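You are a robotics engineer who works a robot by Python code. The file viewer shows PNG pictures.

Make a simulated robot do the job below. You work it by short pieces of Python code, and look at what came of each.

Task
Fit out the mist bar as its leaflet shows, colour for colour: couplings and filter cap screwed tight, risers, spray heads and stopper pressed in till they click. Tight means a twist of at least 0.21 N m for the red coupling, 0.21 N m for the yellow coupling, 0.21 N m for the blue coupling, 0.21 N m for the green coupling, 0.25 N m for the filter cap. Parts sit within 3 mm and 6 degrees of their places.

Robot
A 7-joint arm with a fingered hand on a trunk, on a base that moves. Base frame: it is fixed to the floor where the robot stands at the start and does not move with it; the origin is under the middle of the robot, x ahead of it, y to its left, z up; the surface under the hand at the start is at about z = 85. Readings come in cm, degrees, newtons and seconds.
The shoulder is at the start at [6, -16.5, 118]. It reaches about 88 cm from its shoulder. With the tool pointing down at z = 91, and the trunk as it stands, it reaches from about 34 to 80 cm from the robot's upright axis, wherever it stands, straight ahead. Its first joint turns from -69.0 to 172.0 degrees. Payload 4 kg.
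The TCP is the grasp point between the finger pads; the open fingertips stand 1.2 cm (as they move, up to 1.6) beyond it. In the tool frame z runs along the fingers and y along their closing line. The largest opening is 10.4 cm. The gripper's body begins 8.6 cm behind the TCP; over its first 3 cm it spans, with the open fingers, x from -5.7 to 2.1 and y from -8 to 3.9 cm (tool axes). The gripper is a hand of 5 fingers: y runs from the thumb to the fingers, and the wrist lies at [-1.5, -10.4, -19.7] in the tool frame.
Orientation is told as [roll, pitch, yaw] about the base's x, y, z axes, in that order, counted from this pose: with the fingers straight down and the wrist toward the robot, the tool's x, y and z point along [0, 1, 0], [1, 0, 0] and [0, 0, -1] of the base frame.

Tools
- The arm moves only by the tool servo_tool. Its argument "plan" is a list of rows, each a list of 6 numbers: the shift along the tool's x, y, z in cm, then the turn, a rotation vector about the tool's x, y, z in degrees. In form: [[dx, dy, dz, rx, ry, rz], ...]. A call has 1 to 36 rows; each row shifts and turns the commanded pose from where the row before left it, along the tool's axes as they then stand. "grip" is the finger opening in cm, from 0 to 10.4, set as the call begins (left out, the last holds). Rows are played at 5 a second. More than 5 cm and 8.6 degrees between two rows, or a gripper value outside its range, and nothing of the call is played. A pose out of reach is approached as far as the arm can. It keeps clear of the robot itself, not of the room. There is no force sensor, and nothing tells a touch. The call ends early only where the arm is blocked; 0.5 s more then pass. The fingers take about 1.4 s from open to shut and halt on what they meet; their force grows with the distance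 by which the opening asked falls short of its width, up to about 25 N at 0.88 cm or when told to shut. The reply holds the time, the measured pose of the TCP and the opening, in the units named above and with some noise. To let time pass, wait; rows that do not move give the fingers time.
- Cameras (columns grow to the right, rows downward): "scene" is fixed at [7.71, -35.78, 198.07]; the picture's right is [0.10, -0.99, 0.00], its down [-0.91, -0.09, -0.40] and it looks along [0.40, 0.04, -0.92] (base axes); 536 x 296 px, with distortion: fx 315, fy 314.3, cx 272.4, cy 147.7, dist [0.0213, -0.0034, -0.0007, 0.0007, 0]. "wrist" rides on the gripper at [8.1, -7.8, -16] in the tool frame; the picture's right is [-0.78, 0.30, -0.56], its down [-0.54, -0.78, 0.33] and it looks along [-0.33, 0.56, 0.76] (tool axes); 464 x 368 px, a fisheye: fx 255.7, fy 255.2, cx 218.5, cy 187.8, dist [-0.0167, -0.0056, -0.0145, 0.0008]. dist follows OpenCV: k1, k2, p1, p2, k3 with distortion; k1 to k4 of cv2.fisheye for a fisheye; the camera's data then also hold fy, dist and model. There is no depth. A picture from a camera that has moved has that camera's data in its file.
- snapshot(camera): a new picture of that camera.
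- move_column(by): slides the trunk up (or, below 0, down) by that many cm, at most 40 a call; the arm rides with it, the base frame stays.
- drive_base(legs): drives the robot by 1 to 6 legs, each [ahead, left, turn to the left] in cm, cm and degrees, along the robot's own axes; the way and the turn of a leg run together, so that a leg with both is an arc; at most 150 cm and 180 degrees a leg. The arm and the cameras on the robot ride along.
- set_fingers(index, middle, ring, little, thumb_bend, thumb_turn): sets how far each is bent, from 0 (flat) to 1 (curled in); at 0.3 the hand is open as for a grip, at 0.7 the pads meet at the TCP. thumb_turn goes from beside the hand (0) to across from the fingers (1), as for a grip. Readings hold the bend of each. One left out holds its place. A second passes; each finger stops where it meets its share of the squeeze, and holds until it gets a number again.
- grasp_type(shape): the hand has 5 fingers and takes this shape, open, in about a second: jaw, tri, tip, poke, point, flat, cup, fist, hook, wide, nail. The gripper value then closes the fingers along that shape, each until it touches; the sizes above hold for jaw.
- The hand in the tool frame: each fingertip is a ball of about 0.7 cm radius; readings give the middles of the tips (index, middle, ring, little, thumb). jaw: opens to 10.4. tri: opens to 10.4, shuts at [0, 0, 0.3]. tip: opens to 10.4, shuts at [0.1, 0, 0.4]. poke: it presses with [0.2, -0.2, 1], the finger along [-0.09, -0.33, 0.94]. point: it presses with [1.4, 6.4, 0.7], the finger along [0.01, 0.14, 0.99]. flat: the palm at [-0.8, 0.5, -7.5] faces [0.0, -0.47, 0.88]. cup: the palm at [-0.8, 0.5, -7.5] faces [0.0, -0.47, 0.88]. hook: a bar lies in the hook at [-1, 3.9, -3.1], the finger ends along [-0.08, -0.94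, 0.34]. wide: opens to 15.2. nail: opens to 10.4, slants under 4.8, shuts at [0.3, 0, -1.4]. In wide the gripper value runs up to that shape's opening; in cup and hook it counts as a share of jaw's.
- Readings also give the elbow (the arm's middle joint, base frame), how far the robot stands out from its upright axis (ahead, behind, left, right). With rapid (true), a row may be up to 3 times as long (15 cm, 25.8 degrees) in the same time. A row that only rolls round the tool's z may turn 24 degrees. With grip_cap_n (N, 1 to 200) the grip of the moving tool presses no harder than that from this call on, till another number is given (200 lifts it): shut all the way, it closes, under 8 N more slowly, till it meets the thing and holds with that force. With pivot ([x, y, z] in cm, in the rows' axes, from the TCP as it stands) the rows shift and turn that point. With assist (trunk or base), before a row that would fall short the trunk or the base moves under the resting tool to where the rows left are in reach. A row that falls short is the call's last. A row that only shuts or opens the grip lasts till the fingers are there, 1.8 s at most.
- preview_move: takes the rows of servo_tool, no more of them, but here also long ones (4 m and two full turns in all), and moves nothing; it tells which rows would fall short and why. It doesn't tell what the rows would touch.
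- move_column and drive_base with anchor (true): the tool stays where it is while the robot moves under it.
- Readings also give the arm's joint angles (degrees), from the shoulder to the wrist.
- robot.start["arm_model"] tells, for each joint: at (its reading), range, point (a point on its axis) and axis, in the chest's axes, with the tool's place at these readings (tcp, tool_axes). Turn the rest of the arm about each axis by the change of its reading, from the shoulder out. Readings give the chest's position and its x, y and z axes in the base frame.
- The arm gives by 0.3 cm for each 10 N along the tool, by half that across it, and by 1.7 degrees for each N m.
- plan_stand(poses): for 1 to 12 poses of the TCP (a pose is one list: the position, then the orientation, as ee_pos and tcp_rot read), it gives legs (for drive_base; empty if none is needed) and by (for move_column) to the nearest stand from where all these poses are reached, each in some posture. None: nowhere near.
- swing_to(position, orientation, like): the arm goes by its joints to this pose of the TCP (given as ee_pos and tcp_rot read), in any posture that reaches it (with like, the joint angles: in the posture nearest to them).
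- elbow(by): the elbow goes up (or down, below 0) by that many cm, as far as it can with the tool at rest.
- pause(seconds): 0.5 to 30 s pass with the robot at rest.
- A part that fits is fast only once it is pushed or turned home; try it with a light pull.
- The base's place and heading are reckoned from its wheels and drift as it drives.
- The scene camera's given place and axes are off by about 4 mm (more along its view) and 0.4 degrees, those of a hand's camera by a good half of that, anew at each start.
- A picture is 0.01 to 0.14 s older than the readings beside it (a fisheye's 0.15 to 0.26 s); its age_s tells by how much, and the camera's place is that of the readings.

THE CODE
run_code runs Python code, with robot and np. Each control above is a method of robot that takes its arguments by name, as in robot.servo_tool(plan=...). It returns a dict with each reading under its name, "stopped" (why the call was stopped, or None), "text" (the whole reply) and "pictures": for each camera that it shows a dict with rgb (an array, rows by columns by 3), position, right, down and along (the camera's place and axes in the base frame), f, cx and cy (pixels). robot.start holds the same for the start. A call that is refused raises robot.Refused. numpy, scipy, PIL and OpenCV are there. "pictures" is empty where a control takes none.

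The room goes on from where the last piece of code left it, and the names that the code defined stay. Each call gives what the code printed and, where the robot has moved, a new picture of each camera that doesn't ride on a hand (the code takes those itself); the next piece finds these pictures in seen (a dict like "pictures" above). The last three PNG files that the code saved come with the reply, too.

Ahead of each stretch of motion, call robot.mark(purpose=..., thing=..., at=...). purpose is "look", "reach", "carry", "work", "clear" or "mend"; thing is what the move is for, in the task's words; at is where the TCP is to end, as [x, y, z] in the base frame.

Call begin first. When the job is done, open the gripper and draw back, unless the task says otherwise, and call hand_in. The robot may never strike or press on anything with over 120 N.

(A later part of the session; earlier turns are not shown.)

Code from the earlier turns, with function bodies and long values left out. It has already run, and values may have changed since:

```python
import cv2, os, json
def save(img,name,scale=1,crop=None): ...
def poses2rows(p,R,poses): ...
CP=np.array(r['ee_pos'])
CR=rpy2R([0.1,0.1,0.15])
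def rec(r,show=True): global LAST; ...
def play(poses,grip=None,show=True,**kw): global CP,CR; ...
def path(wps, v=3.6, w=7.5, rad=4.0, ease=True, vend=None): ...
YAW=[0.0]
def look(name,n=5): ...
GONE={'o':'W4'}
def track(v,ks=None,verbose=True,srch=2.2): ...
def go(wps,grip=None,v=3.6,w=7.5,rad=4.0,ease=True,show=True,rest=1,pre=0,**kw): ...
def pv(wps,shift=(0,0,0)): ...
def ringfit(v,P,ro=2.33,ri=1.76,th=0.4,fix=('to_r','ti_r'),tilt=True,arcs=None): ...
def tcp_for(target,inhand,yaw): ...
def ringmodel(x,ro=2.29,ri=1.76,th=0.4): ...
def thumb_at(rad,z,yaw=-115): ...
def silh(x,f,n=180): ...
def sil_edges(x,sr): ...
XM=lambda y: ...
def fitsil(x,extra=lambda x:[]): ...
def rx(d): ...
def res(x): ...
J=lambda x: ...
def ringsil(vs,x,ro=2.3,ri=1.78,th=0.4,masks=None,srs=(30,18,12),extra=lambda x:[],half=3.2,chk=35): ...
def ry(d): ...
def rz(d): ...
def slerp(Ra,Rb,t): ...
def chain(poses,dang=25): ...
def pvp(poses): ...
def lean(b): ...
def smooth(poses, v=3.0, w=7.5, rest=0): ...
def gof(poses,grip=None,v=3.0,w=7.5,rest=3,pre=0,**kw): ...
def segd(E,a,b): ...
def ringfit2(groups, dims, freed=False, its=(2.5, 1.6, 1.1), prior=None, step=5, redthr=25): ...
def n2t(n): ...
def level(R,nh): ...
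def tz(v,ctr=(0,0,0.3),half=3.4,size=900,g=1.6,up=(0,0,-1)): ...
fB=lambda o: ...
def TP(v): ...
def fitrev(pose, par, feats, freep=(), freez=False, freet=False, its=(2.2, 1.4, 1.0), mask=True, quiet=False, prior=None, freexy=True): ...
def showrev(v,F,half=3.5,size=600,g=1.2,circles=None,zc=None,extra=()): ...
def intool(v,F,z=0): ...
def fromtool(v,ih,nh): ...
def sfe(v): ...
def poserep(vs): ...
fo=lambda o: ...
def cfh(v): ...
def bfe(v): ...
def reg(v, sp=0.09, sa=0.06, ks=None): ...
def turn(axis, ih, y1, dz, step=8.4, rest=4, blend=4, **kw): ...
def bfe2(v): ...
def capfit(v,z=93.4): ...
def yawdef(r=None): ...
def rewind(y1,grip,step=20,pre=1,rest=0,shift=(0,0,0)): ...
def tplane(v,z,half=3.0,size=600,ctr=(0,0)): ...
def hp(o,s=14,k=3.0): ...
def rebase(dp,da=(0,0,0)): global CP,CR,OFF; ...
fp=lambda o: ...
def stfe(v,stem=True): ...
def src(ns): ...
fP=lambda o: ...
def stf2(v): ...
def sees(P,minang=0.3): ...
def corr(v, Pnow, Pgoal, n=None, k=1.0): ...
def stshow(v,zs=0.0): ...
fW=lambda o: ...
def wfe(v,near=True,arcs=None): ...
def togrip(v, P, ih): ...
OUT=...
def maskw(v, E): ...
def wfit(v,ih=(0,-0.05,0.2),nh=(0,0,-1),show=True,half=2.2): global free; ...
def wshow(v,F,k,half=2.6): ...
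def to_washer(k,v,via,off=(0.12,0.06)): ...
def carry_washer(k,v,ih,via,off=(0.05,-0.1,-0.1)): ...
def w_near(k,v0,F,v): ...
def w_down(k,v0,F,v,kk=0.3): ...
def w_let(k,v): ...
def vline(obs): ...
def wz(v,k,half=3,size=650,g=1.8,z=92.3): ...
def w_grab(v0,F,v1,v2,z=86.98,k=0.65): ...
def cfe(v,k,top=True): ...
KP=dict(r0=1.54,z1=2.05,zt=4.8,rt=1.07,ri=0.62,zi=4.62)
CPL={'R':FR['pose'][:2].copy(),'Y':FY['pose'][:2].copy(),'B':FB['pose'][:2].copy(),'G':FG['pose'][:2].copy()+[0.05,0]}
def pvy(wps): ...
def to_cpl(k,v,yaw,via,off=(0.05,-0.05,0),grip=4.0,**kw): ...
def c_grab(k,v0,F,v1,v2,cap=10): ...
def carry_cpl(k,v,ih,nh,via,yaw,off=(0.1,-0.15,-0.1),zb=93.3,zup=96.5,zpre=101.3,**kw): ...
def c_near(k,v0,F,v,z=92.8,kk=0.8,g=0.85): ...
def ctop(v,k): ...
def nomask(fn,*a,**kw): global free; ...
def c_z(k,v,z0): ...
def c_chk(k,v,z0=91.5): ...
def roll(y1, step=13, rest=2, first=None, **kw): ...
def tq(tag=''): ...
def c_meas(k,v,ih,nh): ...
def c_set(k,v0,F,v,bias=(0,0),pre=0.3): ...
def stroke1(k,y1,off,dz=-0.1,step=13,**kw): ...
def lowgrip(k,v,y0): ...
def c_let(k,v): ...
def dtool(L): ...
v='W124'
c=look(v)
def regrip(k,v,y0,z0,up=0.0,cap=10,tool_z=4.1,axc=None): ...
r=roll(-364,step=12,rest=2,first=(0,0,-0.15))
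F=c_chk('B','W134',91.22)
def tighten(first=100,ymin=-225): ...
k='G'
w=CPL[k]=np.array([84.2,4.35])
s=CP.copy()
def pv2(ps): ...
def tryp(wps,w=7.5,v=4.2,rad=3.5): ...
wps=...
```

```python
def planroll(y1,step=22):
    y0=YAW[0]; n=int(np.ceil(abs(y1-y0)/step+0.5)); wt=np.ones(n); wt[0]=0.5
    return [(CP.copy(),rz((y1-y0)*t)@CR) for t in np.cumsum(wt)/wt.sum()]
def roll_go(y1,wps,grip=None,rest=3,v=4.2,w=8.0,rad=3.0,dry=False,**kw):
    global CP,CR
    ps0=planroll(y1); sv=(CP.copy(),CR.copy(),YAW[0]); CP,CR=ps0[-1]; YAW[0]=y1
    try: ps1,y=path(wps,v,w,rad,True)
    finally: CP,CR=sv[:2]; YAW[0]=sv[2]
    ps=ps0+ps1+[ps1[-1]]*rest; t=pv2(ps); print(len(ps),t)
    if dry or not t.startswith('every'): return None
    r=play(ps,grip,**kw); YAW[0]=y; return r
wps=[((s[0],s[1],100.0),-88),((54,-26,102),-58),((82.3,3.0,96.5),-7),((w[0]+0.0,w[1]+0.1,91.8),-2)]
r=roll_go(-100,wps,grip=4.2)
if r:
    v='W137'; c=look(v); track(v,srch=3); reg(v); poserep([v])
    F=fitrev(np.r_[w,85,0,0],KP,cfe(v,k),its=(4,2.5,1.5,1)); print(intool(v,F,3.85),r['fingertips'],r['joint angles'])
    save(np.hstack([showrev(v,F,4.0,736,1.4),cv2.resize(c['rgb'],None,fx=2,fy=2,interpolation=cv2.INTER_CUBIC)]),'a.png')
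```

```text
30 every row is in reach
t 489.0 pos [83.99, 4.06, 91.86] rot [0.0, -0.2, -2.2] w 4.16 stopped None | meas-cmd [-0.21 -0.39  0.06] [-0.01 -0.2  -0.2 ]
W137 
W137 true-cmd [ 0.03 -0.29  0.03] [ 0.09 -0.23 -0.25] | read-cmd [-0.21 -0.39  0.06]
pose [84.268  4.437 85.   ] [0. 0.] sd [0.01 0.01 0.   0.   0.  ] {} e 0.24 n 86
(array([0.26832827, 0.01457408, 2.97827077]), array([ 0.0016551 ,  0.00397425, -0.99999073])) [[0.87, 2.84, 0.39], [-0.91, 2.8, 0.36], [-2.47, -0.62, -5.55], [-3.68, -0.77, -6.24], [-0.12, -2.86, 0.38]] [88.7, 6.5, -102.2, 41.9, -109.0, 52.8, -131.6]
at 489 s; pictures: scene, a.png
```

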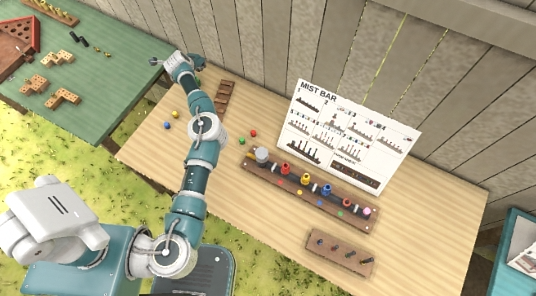

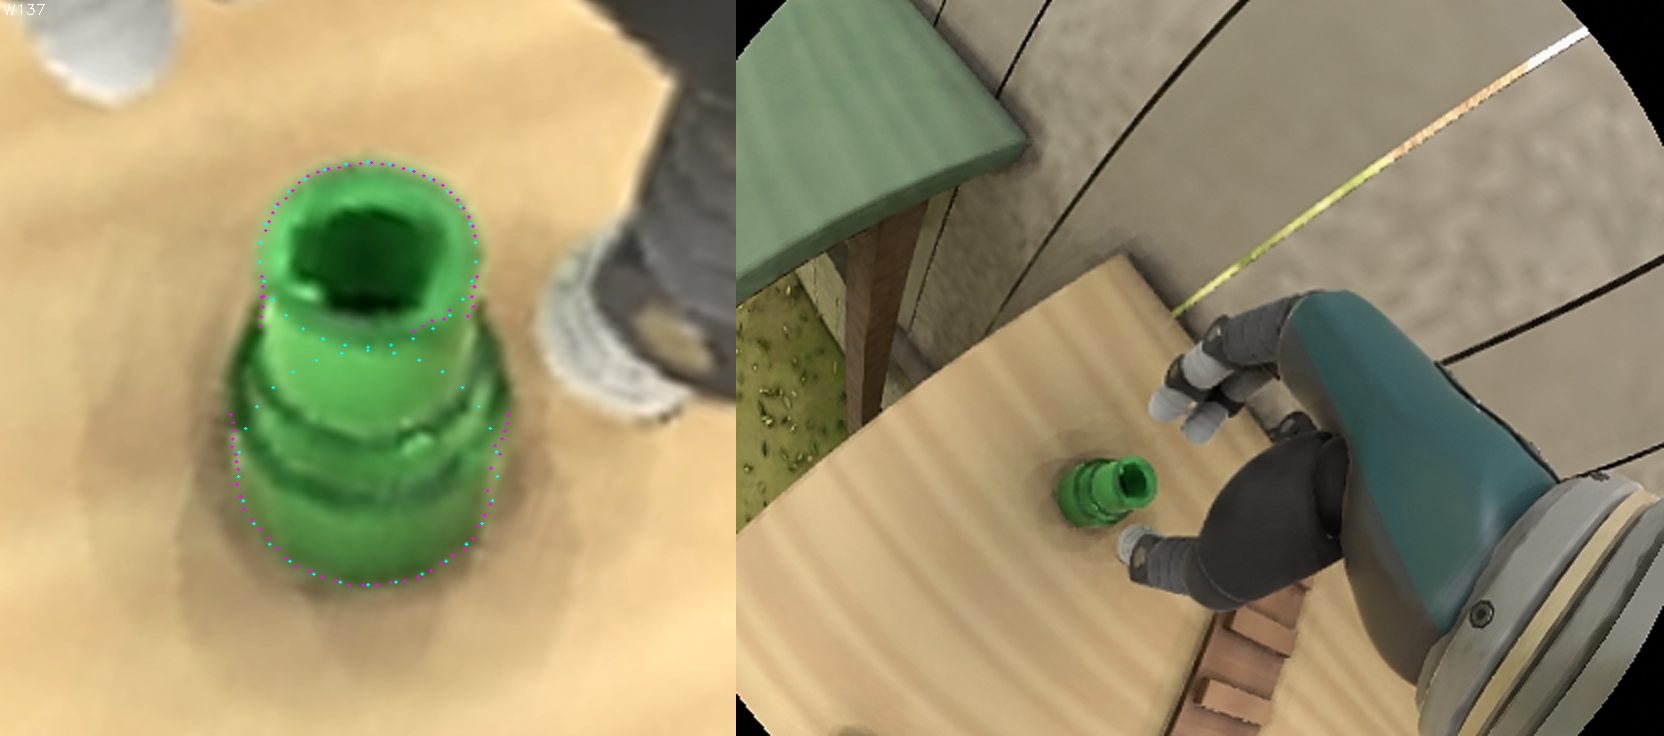

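```python
GONE['cGh']='W137'
F=c_grab('G','W137',F,'W138','W139')
```

```text
t 491.1 pos [84.4, 4.45, 89.24] rot [0.0, -0.2, -2.2] w 4.16 stopped None | meas-cmd [ 0.2  -0.23  0.06] [-0.01 -0.2  -0.2 ]
W138 
pose [84.261  4.201 85.   ] [0. 0.] sd [0.01 0.01 0.   0.   0.  ] {} e 0.30 n 85
[-0.14334091 -0.16740618  0.41110334]
t 492.5 pos [84.23, 4.34, 89.34] rot [0.0, -0.2, -2.2] w 1.30 stopped None | meas-cmd [ 0.15 -0.25  0.16] [-0.01 -0.2  -0.2 ]
W139 
pose [84.139  4.329 85.   ] [1.1 0.4] sd [0.02 0.02 0.   0.36 0.32] {} e 0.32 n 65
(array([ 1.49311032e-03, -1.73065692e-01,  4.37438465e+00]), array([-0.01768436,  0.0143    , -0.99974135])) [-0.06659167 -0.11801068  0.52538044] [[0.88, 1.05, 0.41], [-0.88, 0.98, 0.5], [-2.47, -0.62, -5.55], [-3.68, -0.77, -6.24], [-0.01, -2.14, 0.32]]
at 492 s; pictures: scene, a.png
```

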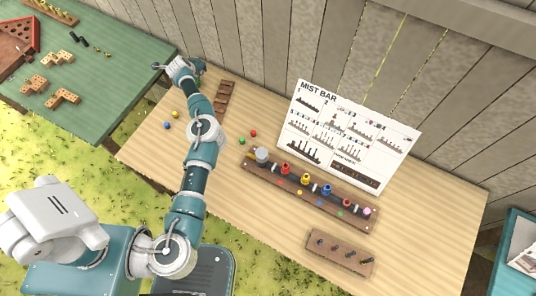

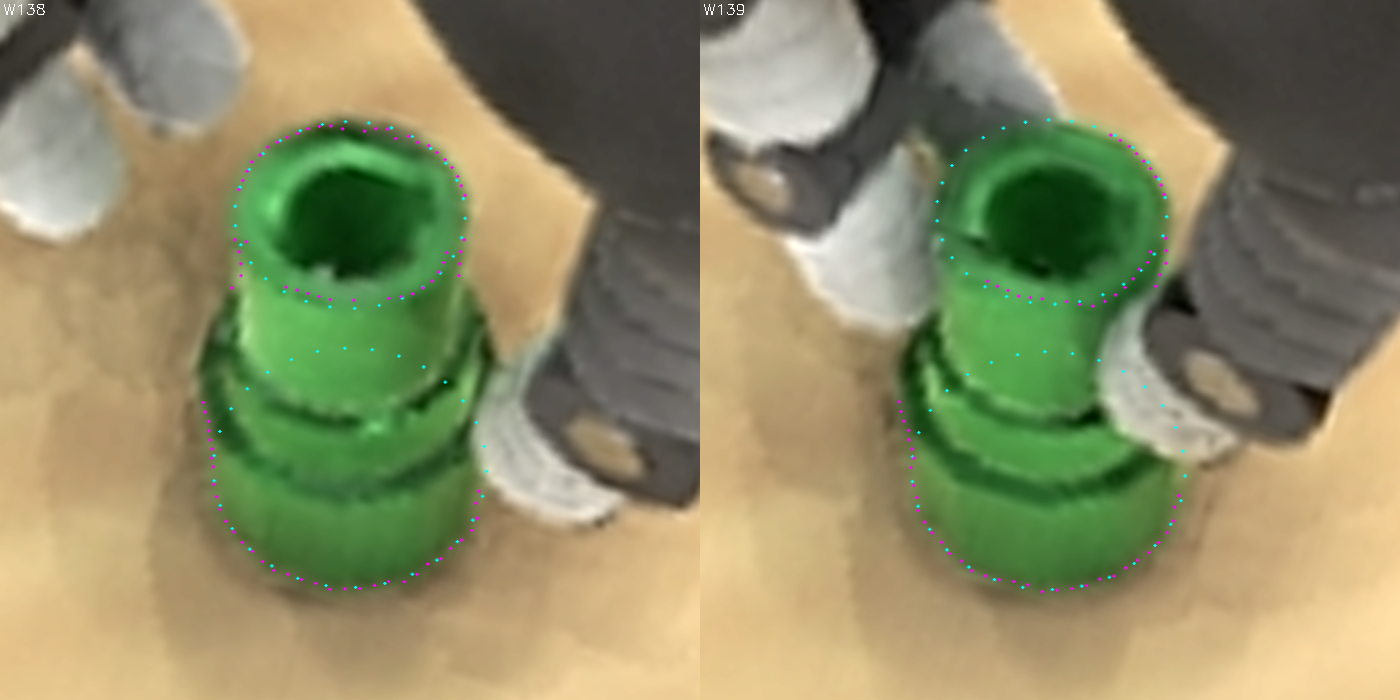

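```python
F=carry_cpl('G','W140',(0.05,-0.25,4.27),(0,0.0,-1),[((55,-27,102.6),-28)],-38,off=(0.0,-0.22,0.0),zpre=102.4,zup=96); print(LAST['elbow'])
```

```text
t 499.2 pos [37.57, -58.97, 97.68] rot [-0.1, -0.2, -38.2] w 0.92 stopped None | meas-cmd [-0.17 -0.3   0.11] [-0.2 -0.1 -0.2]
W140 dB(0.5) dG(0.6) sc3(0.3) sc4(0.4)
W140 true-cmd [-0.14 -0.38  0.02] [-0.25 -0.09 -0.2 ] | read-cmd [-0.17 -0.3   0.11]
[[0.85, 0.8, 0.51], [-0.92, 1.15, 0.41], [-2.47, -0.4, -6.55], [-3.71, -0.62, -7.01], [0.12, -1.79, 0.29]] [119.1, 119.5, -103.9, 101.8, -115.2, 69.3, -158.3] [100.0, -10.0]
pose [ 37.129 -59.046  93.319] [-1.8  3.9] sd [0.01 0.01 0.   0.22 0.21] {} e 0.29 n 138
(array([-0.27308168, -0.38934402,  4.27026523]), array([ 0.06511382,  0.03828953, -0.99714297])) [-0.0223935  -0.24192934  0.4312648 ] off [-0.45 -0.35]
[-0.66, -41.78, 110.08]
at 499 s; pictures: scene, a.png
```

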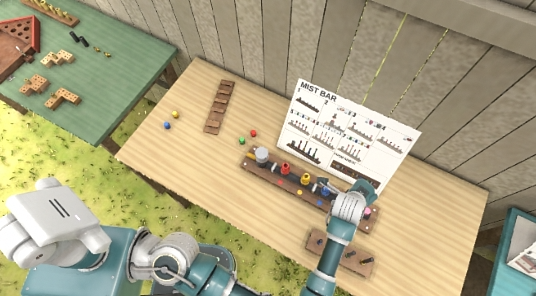

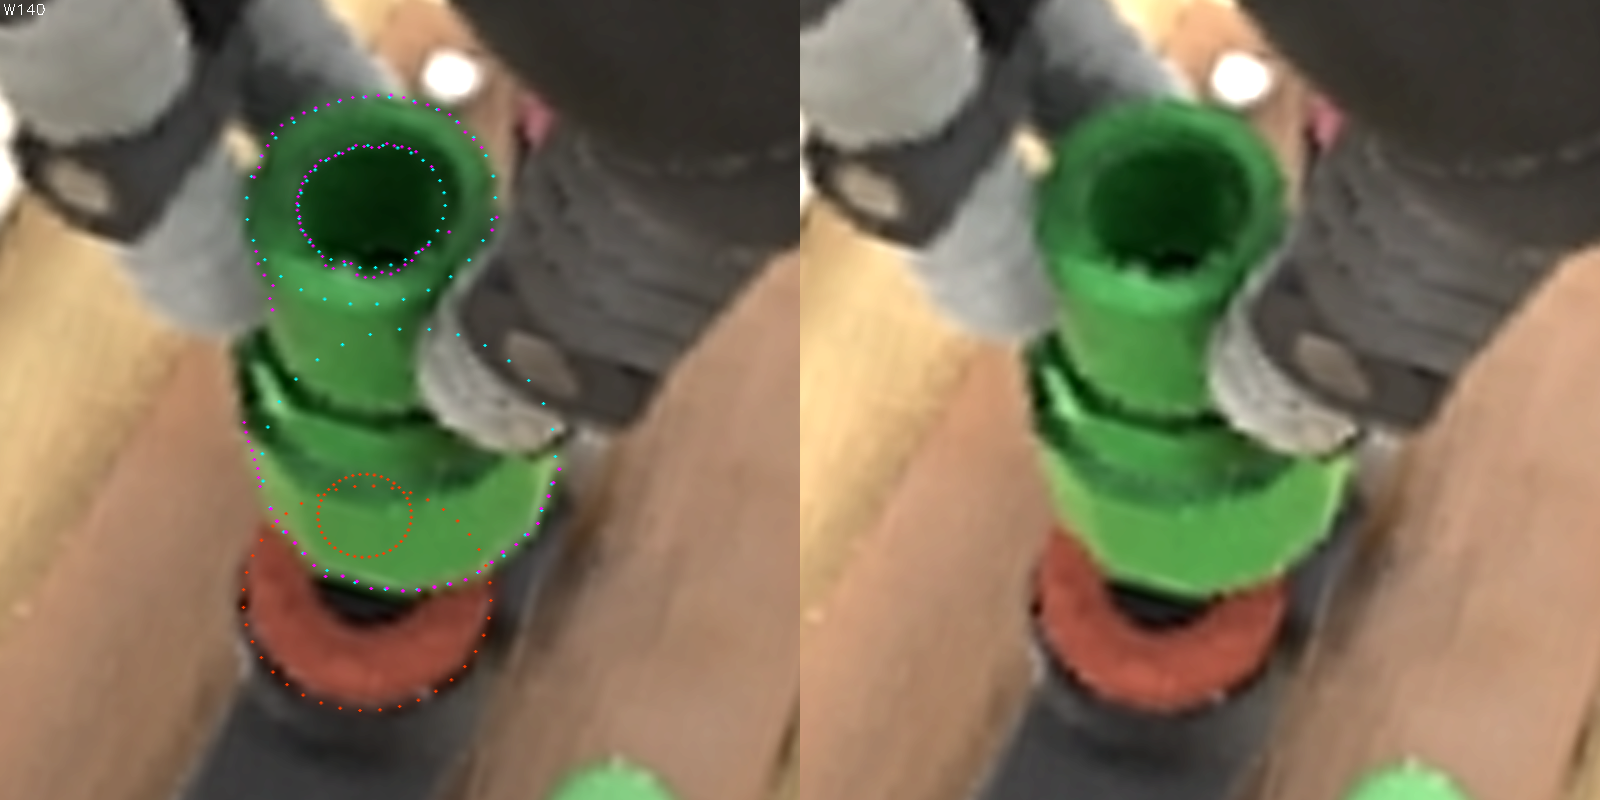

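```python
F=c_near('G','W140',F,'W141',z=92.9,kk=0.9,g=0.88)
```

```text
t 500.3 pos [37.65, -58.62, 97.31] rot [3.7, -2.0, -38.4] w 0.93 stopped None | meas-cmd [-0.22 -0.13  0.14] [ 0.04 -0.3  -0.34]
W141 dY(0.3) dB(0.3) dG(0.8) sc4(0.7)
W141 true-cmd [-0.06 -0.19  0.08] [-0.04 -0.27 -0.25] | read-cmd [-0.22 -0.13  0.14]
pose [ 37.632 -58.567  92.957] [0.2 0.1] sd [0.01 0.01 0.   0.19 0.21] {} e 0.21 n 141
(array([-0.286826  , -0.36348694,  4.27030933]), array([ 0.06128947,  0.03872836, -0.99736839])) [-0.05086154 -0.21438274  0.43044101] off [0.06 0.13]
at 500 s; pictures: scene, a.png
```

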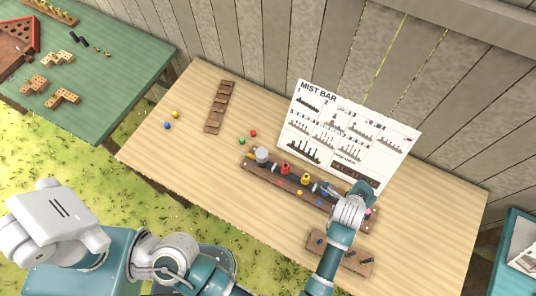

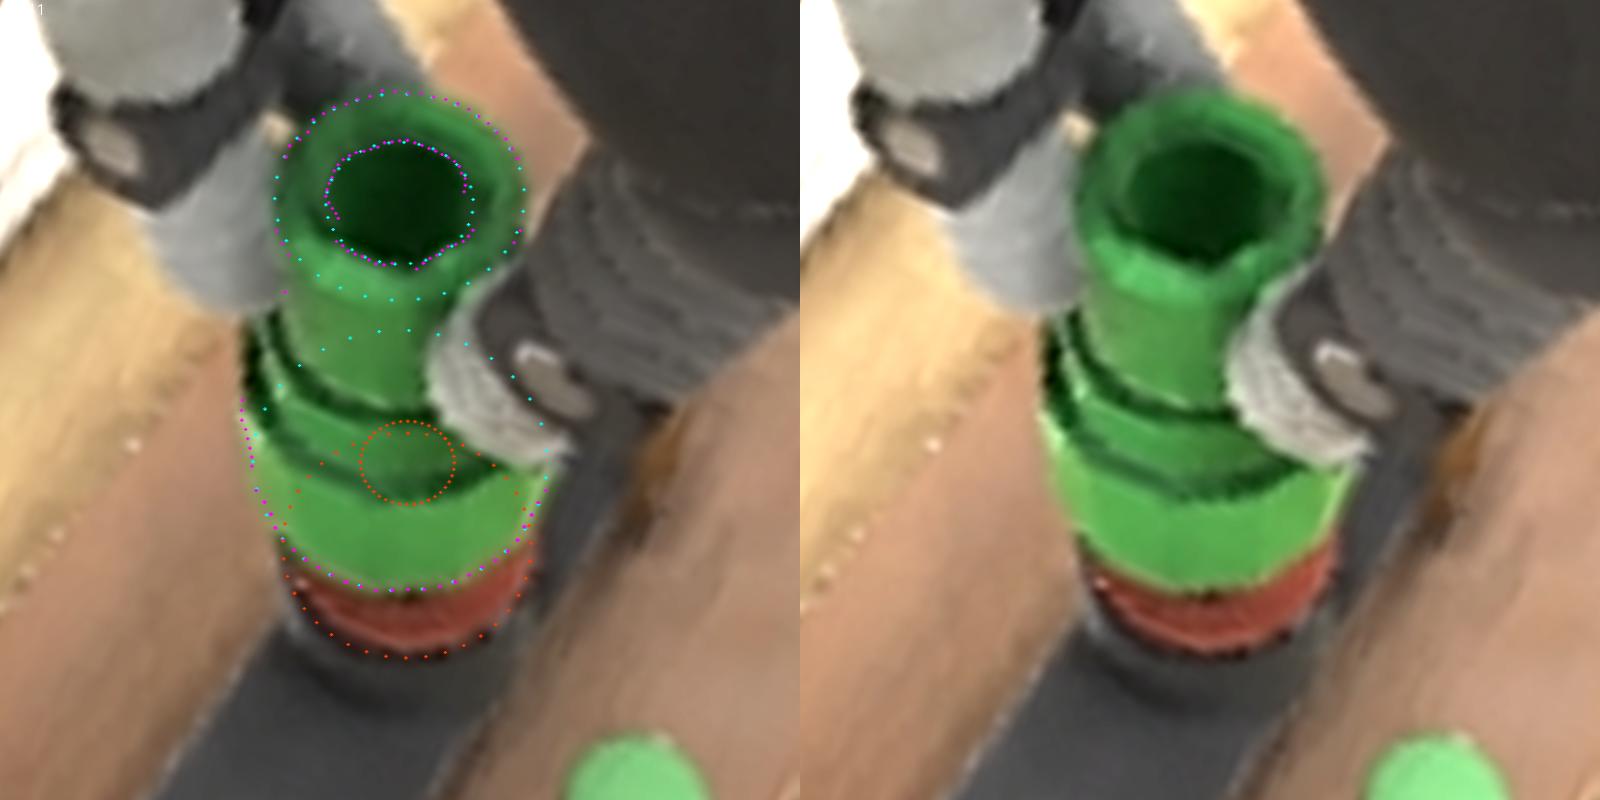

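```python
F=c_set('G','W141',F,'W142',bias=(0,-0.02),pre=0.28)
```

```text
t 502.0 pos [37.65, -58.85, 96.0] rot [3.7, -2.3, -38.3] w 1.00 stopped None | meas-cmd [-0.17 -0.26  0.34] [-0.15 -0.54 -0.24]
W142 dY(1.7) dB(1.3) dG(1.1) sc4(1.1)
W142 true-cmd [-0.05 -0.17  0.22] [-0.18 -0.4  -0.15] | read-cmd [-0.17 -0.26  0.34]
W142 bottom z 91.65 in tool [-0.33 -0.35  4.21] e 0.32
yawdef -0.24 by cam -0.15 [0.85, 0.8, 0.51] [-0.92, 1.15, 0.41] [0.02, -1.8, 0.31] [119.3, 122.1, -106.4, 102.0, -113.7, 63.6, -158.3]
at 502 s; pictures: scene, a.png
```

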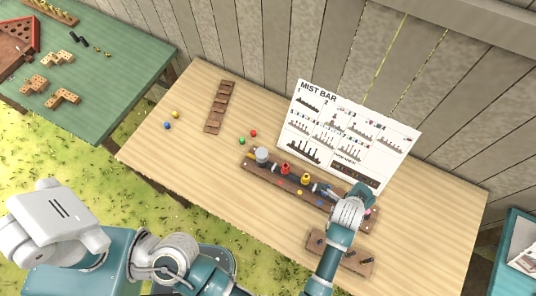

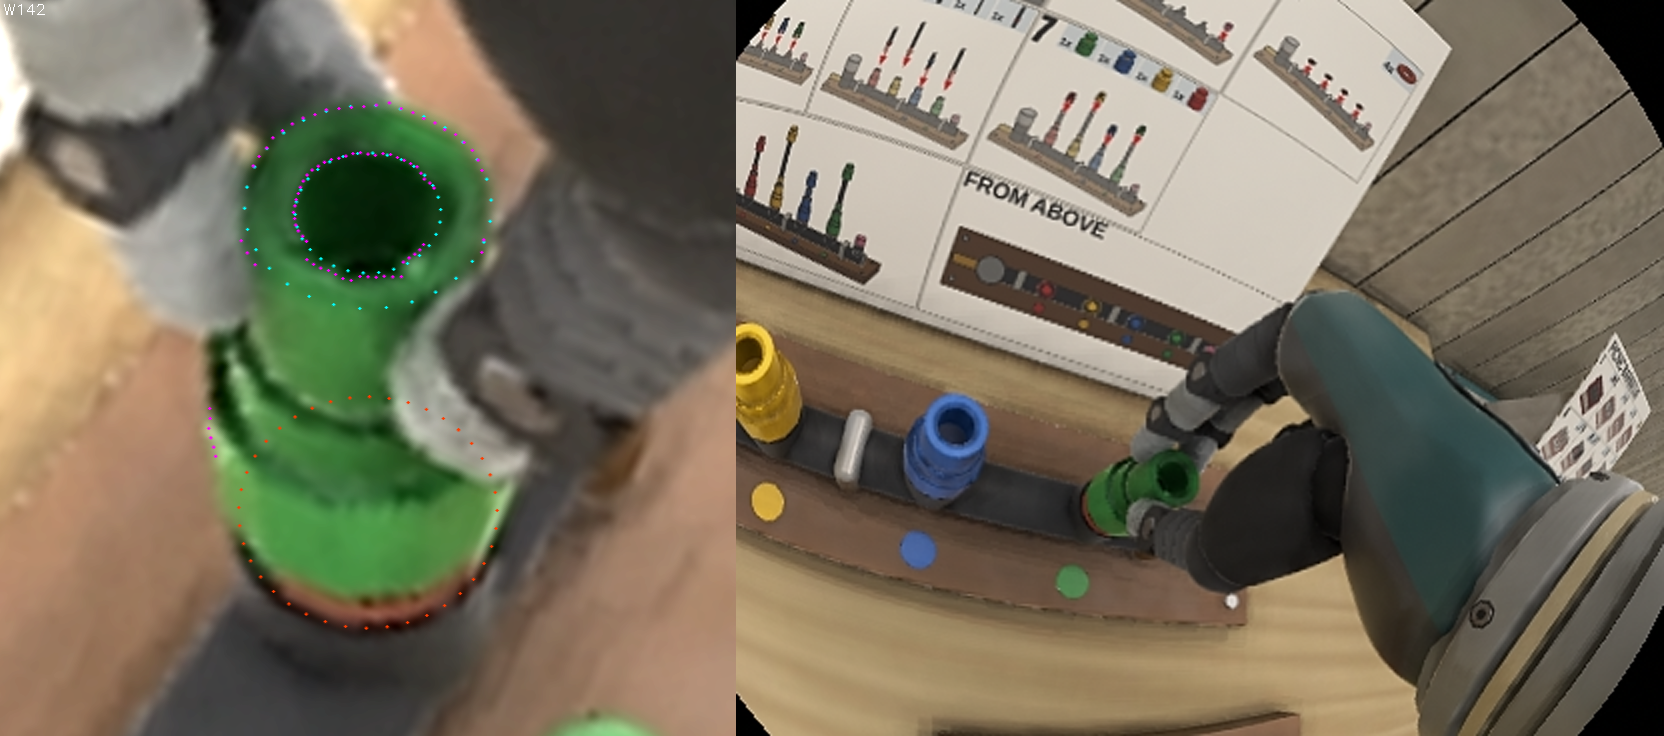

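```python
robot.mark(purpose='work',thing='green coupling',at=[float(OUT['G'][0]),float(OUT['G'][1]),95.7])
AXC=OUT['G']-np.array([-0.05,-0.2]); IH=np.array([-0.05,-0.22])
r=turn(AXC,IH,-205,-0.02,rest=0,step=8.5,show=False); tq('half')
r=turn(AXC,IH,-372,-0.03,rest=2,step=8.5,show=False); tq('full')
F=c_chk('G','W143',91.55)
```

```text
half yaw -205 def -0.20 cam -0.19 tool off [ 0.33  0.06 -0.26] w 1.04 [[1.0, 0.87, 0.47], [-0.89, 1.2, 0.47], [0.11, -1.78, 0.25]]
full yaw -372 def -0.10 cam -0.07 tool off [-0.01 -0.09 -0.23] w 1.03 [[0.88, 0.76, 0.36], [-0.88, 1.25, 0.32], [-0.02, -1.84, 0.28]]
W143 dY(1.8) dB(1.7) dG(2.0) sc4(1.8)
W143 true-cmd [-0.02 -0.1   0.11] [ 0.2  -0.2   0.01] | read-cmd [-0.09  0.01  0.23]
W143 bottom z 91.52 in tool [-0.17 -0.24  4.2 ] e 0.30
yawdef -0.10 by cam 0.01 [0.88, 0.76, 0.36] [-0.88, 1.25, 0.32] [-0.02, -1.84, 0.28] [109.2, 117.9, -101.7, 93.0, -90.1, 59.4, 165.8]
at 511 s; pictures: scene, a.png
```

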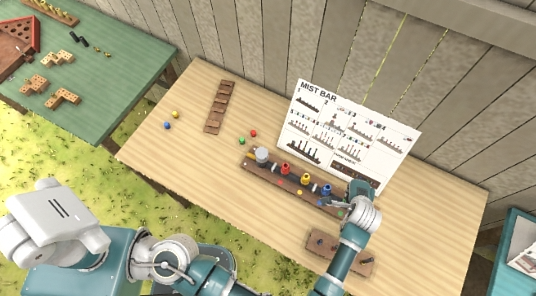

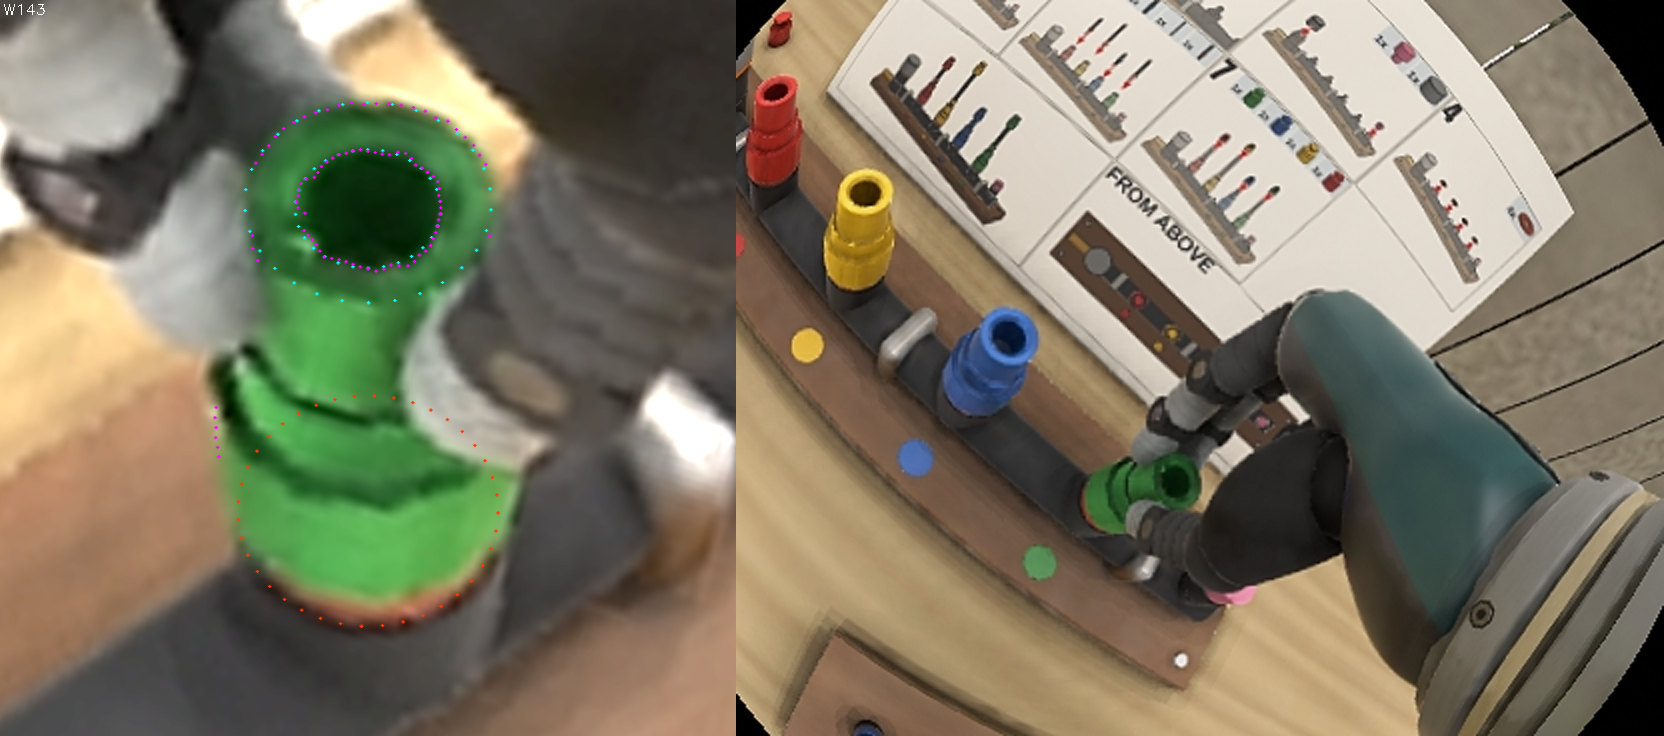

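```python
F=regrip('G','W144',-35,91.52,up=0.12,axc=AXC)
r=roll(-374,step=12,rest=2,first=(0,0,-0.15),show=False); tq('stroke2')
F=c_chk('G','W145',91.4)
```

```text
t 516.7 pos [37.42, -58.75, 95.94] rot [-0.2, 0.0, -35.3] w 3.28 stopped None | meas-cmd [-0.2  -0.25  0.21] [-0.16  0.12 -0.3 ]
W144 dB(0.8) dG(0.9)
W144 true-cmd [-0.04 -0.26  0.14] [-0.2   0.02 -0.26] | read-cmd [-0.2  -0.25  0.21]
W144 bottom z 91.64 in tool [ 0.06 -0.05  4.23] e 0.44
shift [-0.01  0.05 -0.08]
grip yaw -35 def -0.50 cam -0.51 tool off [-0.36  0.06 -0.12] w 1.38 [[0.89, 1.19, 0.42], [-0.73, 1.31, 0.45], [0.01, -1.56, 0.25]]
stroke2 yaw -374 def 0.10 cam 0.07 tool off [-0.27 -0.09  0.01] w 1.31 [[0.89, 1.19, 0.42], [-0.88, 1.3, 0.32], [-0.17, -1.52, 0.3]]
W145 dY(1.1) dB(1.0) dG(0.9) sc4(0.9)
W145 true-cmd [ 0.01 -0.14  0.02] [ 0.14 -0.28  0.07] | read-cmd [-0.15 -0.24 -0.01]
W145 bottom z 91.35 in tool [-0.14 -0.04  4.18] e 0.36
yawdef 0.10 by cam 0.07 [0.89, 1.19, 0.42] [-0.88, 1.3, 0.32] [-0.17, -1.52, 0.3] [107.3, 118.4, -100.7, 94.0, -90.9, 58.5, 168.4]
at 525 s; pictures: scene, a.png
```

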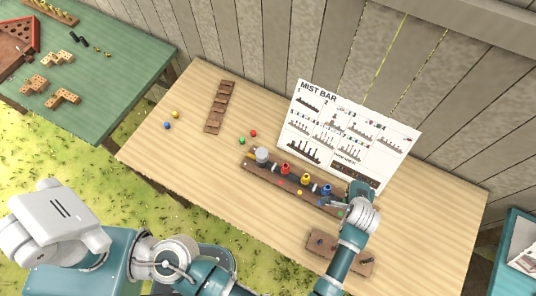

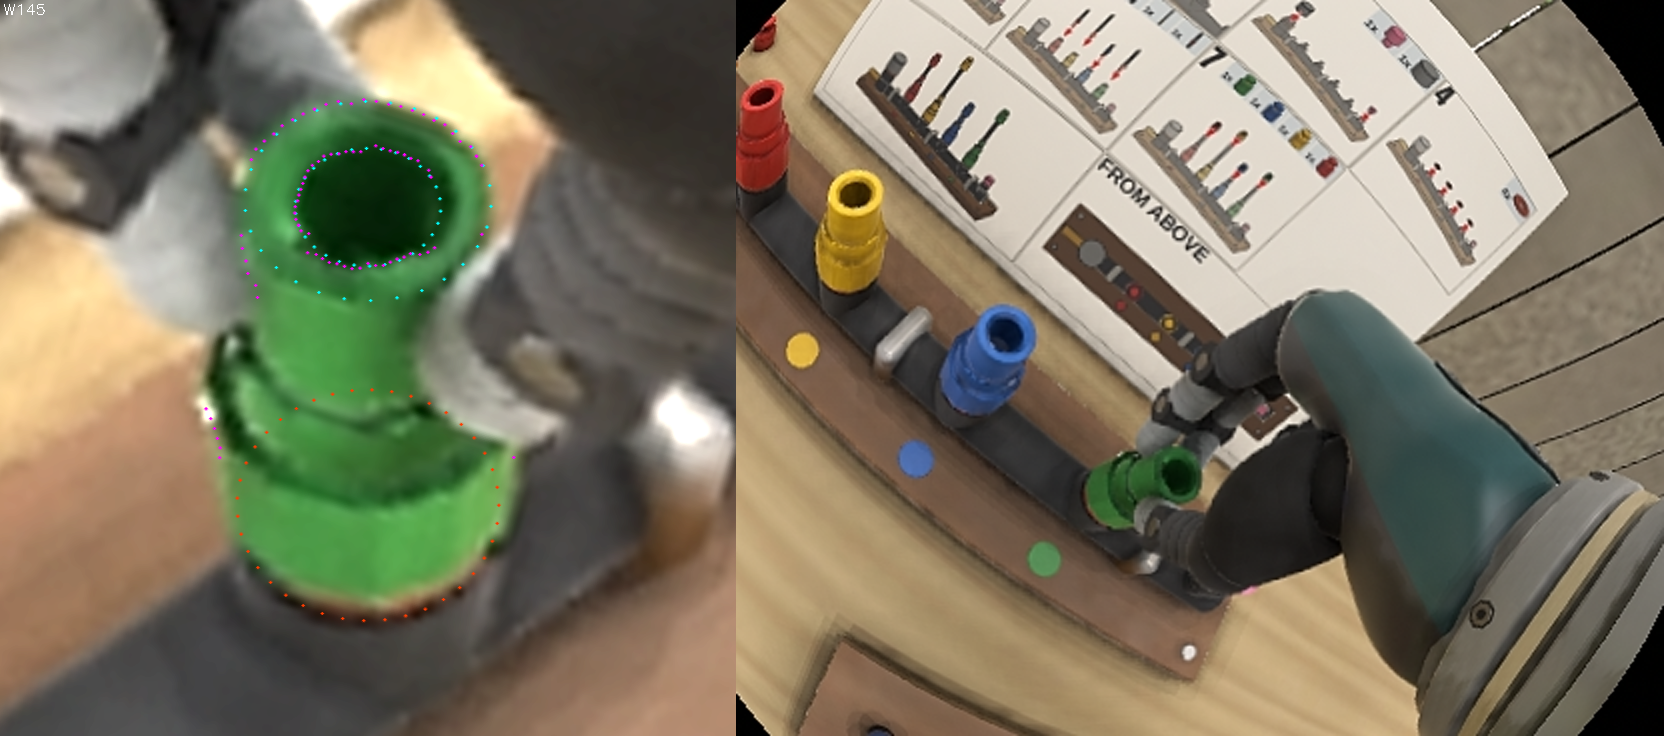

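```python
F=regrip('G','W146',-35,91.38,up=0.0,axc=AXC)
r=roll(-374,step=12,rest=2,first=(0,0,-0.15),show=False); tq('stroke3')
F=c_chk('G','W147',91.22)
```

```text
t 530.9 pos [37.4, -58.69, 95.66] rot [0.1, -0.3, -35.2] w 3.19 stopped None | meas-cmd [-0.23 -0.19  0.16] [-0.09 -0.3  -0.2 ]
W146 dB(0.8) dG(0.7)
W146 true-cmd [-0.1  -0.34  0.13] [-0.19 -0.35 -0.23] | read-cmd [-0.23 -0.19  0.16]
W146 bottom z 91.34 in tool [ 0.14 -0.07  4.3 ] e 0.80
shift [ 0.    0.1  -0.12]
grip yaw -35 def -0.30 cam -0.25 tool off [-0.4  -0.08 -0.13] w 1.5 [[0.9, 1.36, 0.37], [-0.98, 1.58, 0.38], [-0.01, -1.75, 0.26]]
stroke3 yaw -374 def -0.40 cam -0.29 tool off [-0.33 -0.06 -0.01] w 1.53 [[0.88, 1.12, 0.23], [-0.89, 1.37, 0.31], [-0.11, -1.58, 0.27]]
W147 dY(1.2) dB(1.0) dG(0.5) sc4(1.2)
W147 true-cmd [-0.08 -0.2   0.07] [ 0.18 -0.19 -0.2 ] | read-cmd [-0.14 -0.31  0.01]
W147 bottom z 91.15 in tool [-0.1   0.04  4.15] e 0.39
yawdef -0.40 by cam -0.20 [0.88, 1.12, 0.23] [-0.89, 1.37, 0.31] [-0.11, -1.58, 0.27] [106.8, 118.4, -101.2, 94.1, -91.1, 57.5, 169.1]
at 538 s; pictures: scene, a.png
```

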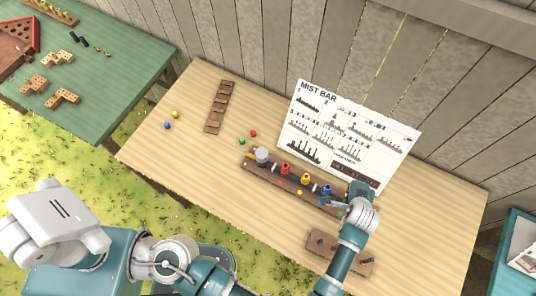

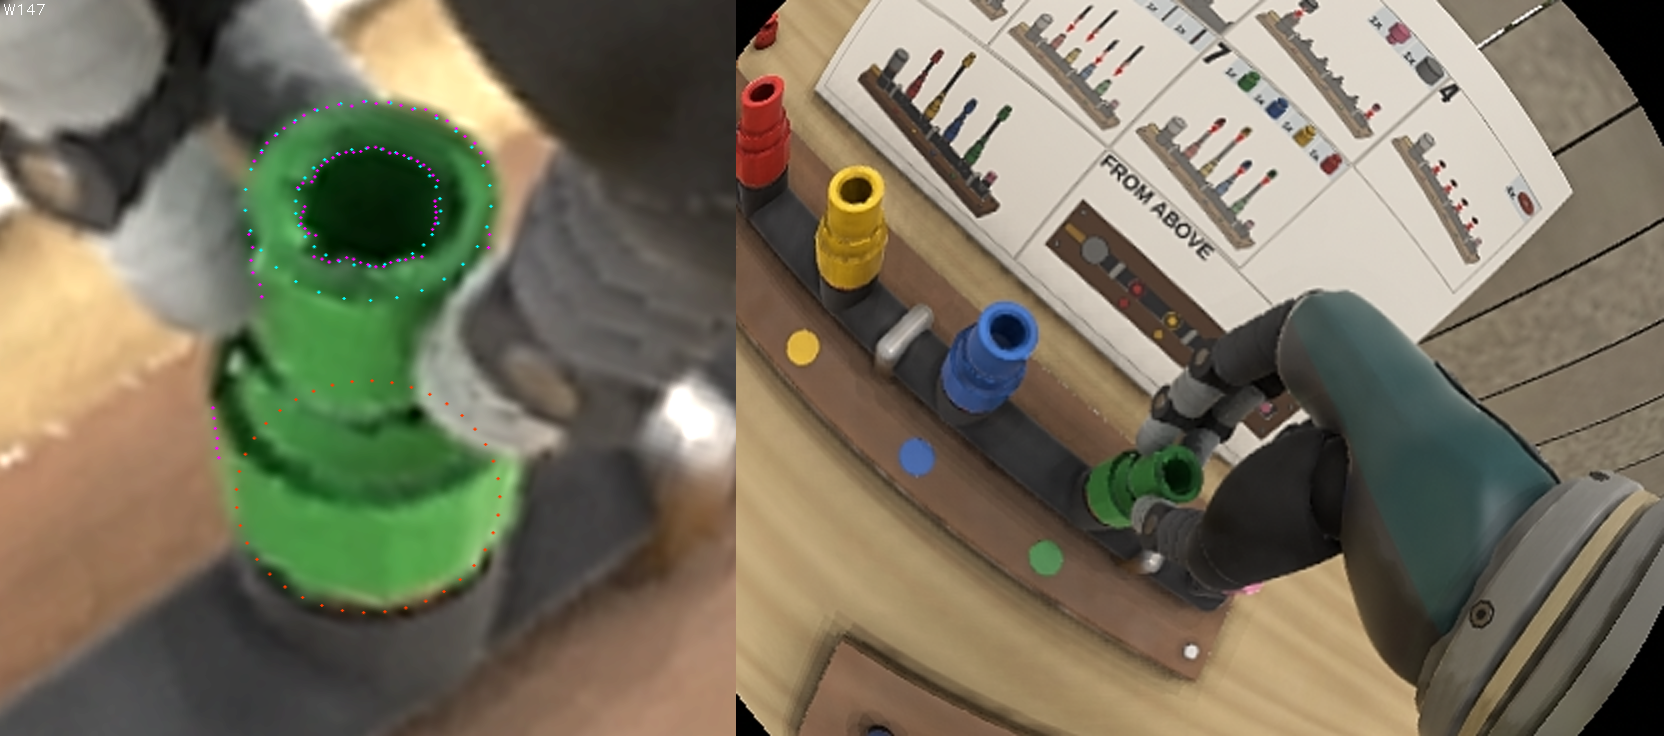

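```python
ok=lowgrip('G','W148',-35); print(ok)
```

```text
t 543.8 pos [37.41, -58.63, 95.46] rot [0.0, -0.2, -35.1] w 4.44 stopped None | meas-cmd [-0.22 -0.23  0.23] [-0.11 -0.16 -0.1 ]
t 545.3 pos [37.49, -58.69, 92.62] rot [0.3, -0.2, -35.3] w 4.44 stopped None | meas-cmd [-0.14 -0.29  0.17] [ 0.13 -0.34 -0.3 ]
W148 dB(0.9) dG(0.6)
W148 true-cmd [-0.   -0.26  0.1 ] [ 0.14 -0.29 -0.32] | read-cmd [-0.14 -0.29  0.17]
W148 bottom z 91.18 in tool [-0.07 -0.02  1.37] e 0.44
grip yaw -35 def -0.30 cam -0.22 tool off [-0.24 -0.1  -0.1 ] w 2.29 [[0.89, 1.9, 0.43], [-0.96, 1.93, 0.43], [-0.06, -2.01, 0.33]]
True
at 547 s; pictures: scene, a.png
```

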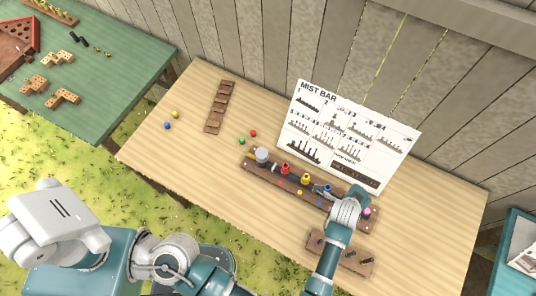

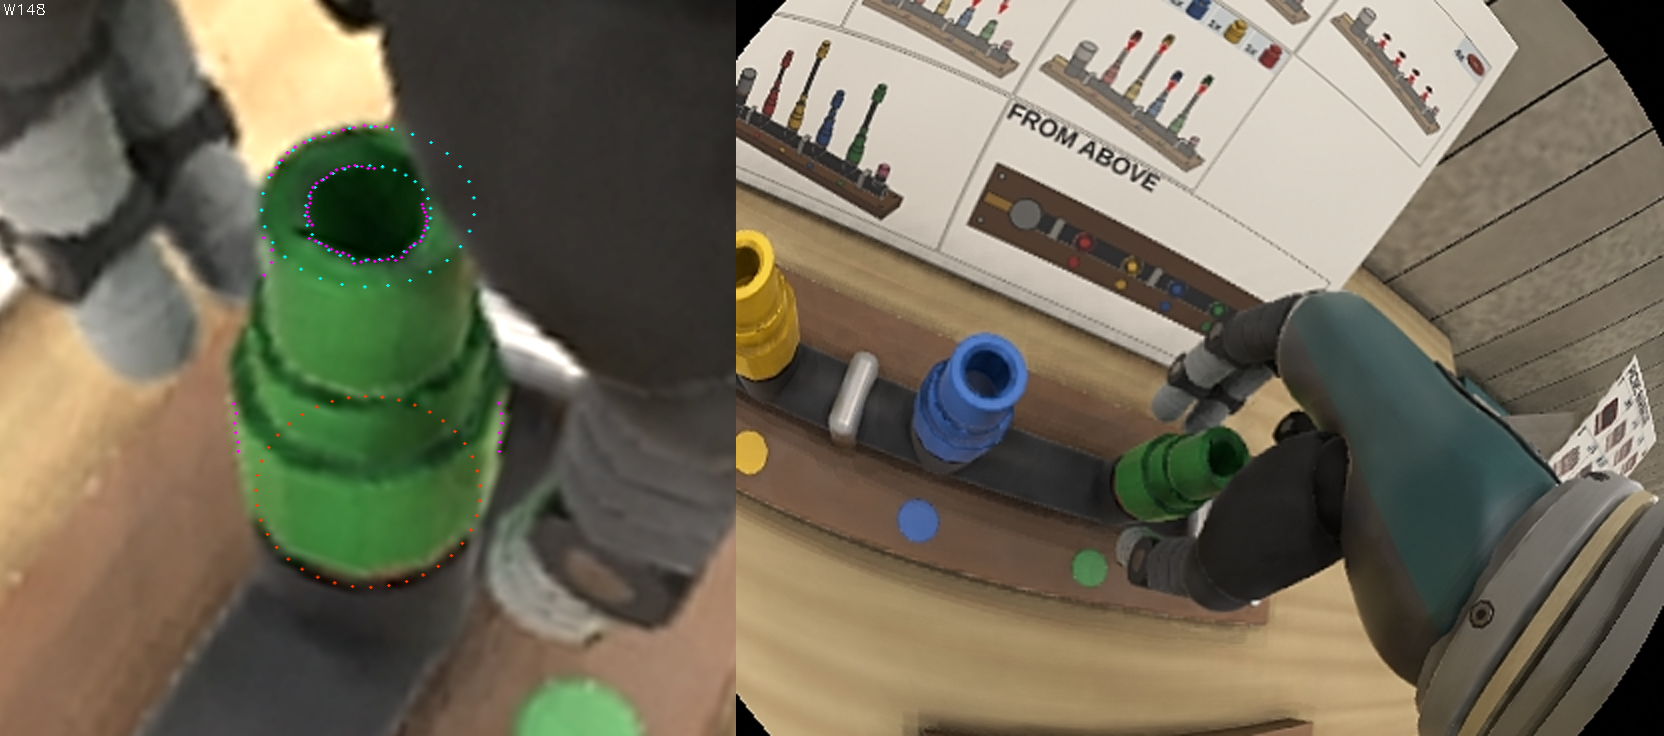

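```python
try:
    ok=tighten(first=70,ymin=-260)
except RuntimeError as e: print(e)
print(ok,YAW,LAST['joint angles'])
```

```text
yaw -105 def -0.50 cam -0.58 tool off [ 0.05  0.26 -0.19] w 2.26 [[0.89, 1.9, 0.43], [-0.96, 1.93, 0.43], [-0.06, -2.01, 0.33]]
 yaw -135 def -0.20 cam -0.20 tool off [ 0.2   0.21 -0.16] w 2.26 [[0.89, 1.9, 0.43], [-0.96, 1.93, 0.43], [-0.06, -2.01, 0.33]]
 yaw -165 def -0.40 cam -0.41 tool off [ 0.35  0.13 -0.04] w 2.28 [[0.99, 1.68, 0.37], [-0.78, 1.88, 0.37], [-0.29, -1.89, 0.25]]
 yaw -183 def 0.30 cam 0.17 tool off [0.35 0.07 0.  ] w 2.27 [[0.91, 1.74, 0.39], [-0.9, 1.92, 0.27], [-0.34, -2.0, 0.2]]
 yaw -201 def 0.30 cam 0.21 tool off [ 0.16 -0.08 -0.25] w 2.24 [[0.93, 1.83, 0.36], [-0.85, 1.84, 0.36], [-0.27, -1.98, 0.25]]
 yaw -219 def 0.40 cam 0.19 tool off [-0.26 -0.2  -0.17] w 2.12 [[0.91, 2.14, 0.45], [-0.89, 1.44, 0.23], [-0.37, -1.69, 0.15]]
 yaw -237 def 0.40 cam 0.42 tool off [-0.21 -0.07 -0.11] w 2.03 [[0.76, 1.92, 0.4], [-1.06, 1.5, 0.33], [-0.57, -1.66, 0.19]]
True [np.float64(-237.0)] [97.9, 77.2, -117.1, 39.1, -62.4, 114.3, 17.9]
at 557 s; pictures: scene
```

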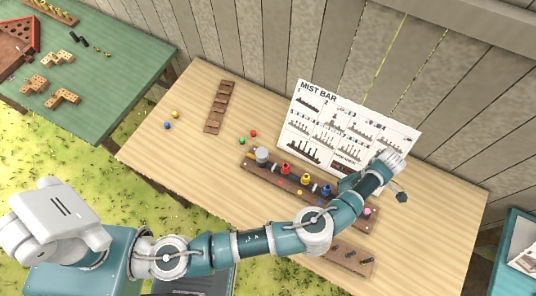

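```python
tq('held'); c_let('G','W149'); print(LAST['joint angles'],LAST['elbow'] if 'elbow' in LAST else '')
```

```text
held yaw -237 def 0.40 cam 0.42 tool off [-0.21 -0.07 -0.11] w 2.03 [[0.76, 1.92, 0.4], [-1.06, 1.5, 0.33], [-0.57, -1.66, 0.19]]
open yaw -237 def -0.10 cam -0.06 tool off [ 0.32  0.07 -0.14] w 4.18 [[0.97, 2.77, 0.41], [-0.9, 2.84, 0.38], [0.06, -2.93, 0.35]]
W149 dG(3.3)
W149 true-cmd [ 0.16 -0.14  0.08] [-0.11 -0.27 -0.08] | read-cmd [-0.31 -0.12  0.14]
W149 bottom z 91.27 in tool [ 0.2  -0.04  1.26] e 0.45
[98.5, 78.0, -117.0, 40.0, -63.0, 114.3, 18.7] [21.15, -44.37, 117.99]
at 559 s; pictures: scene, a.png
```

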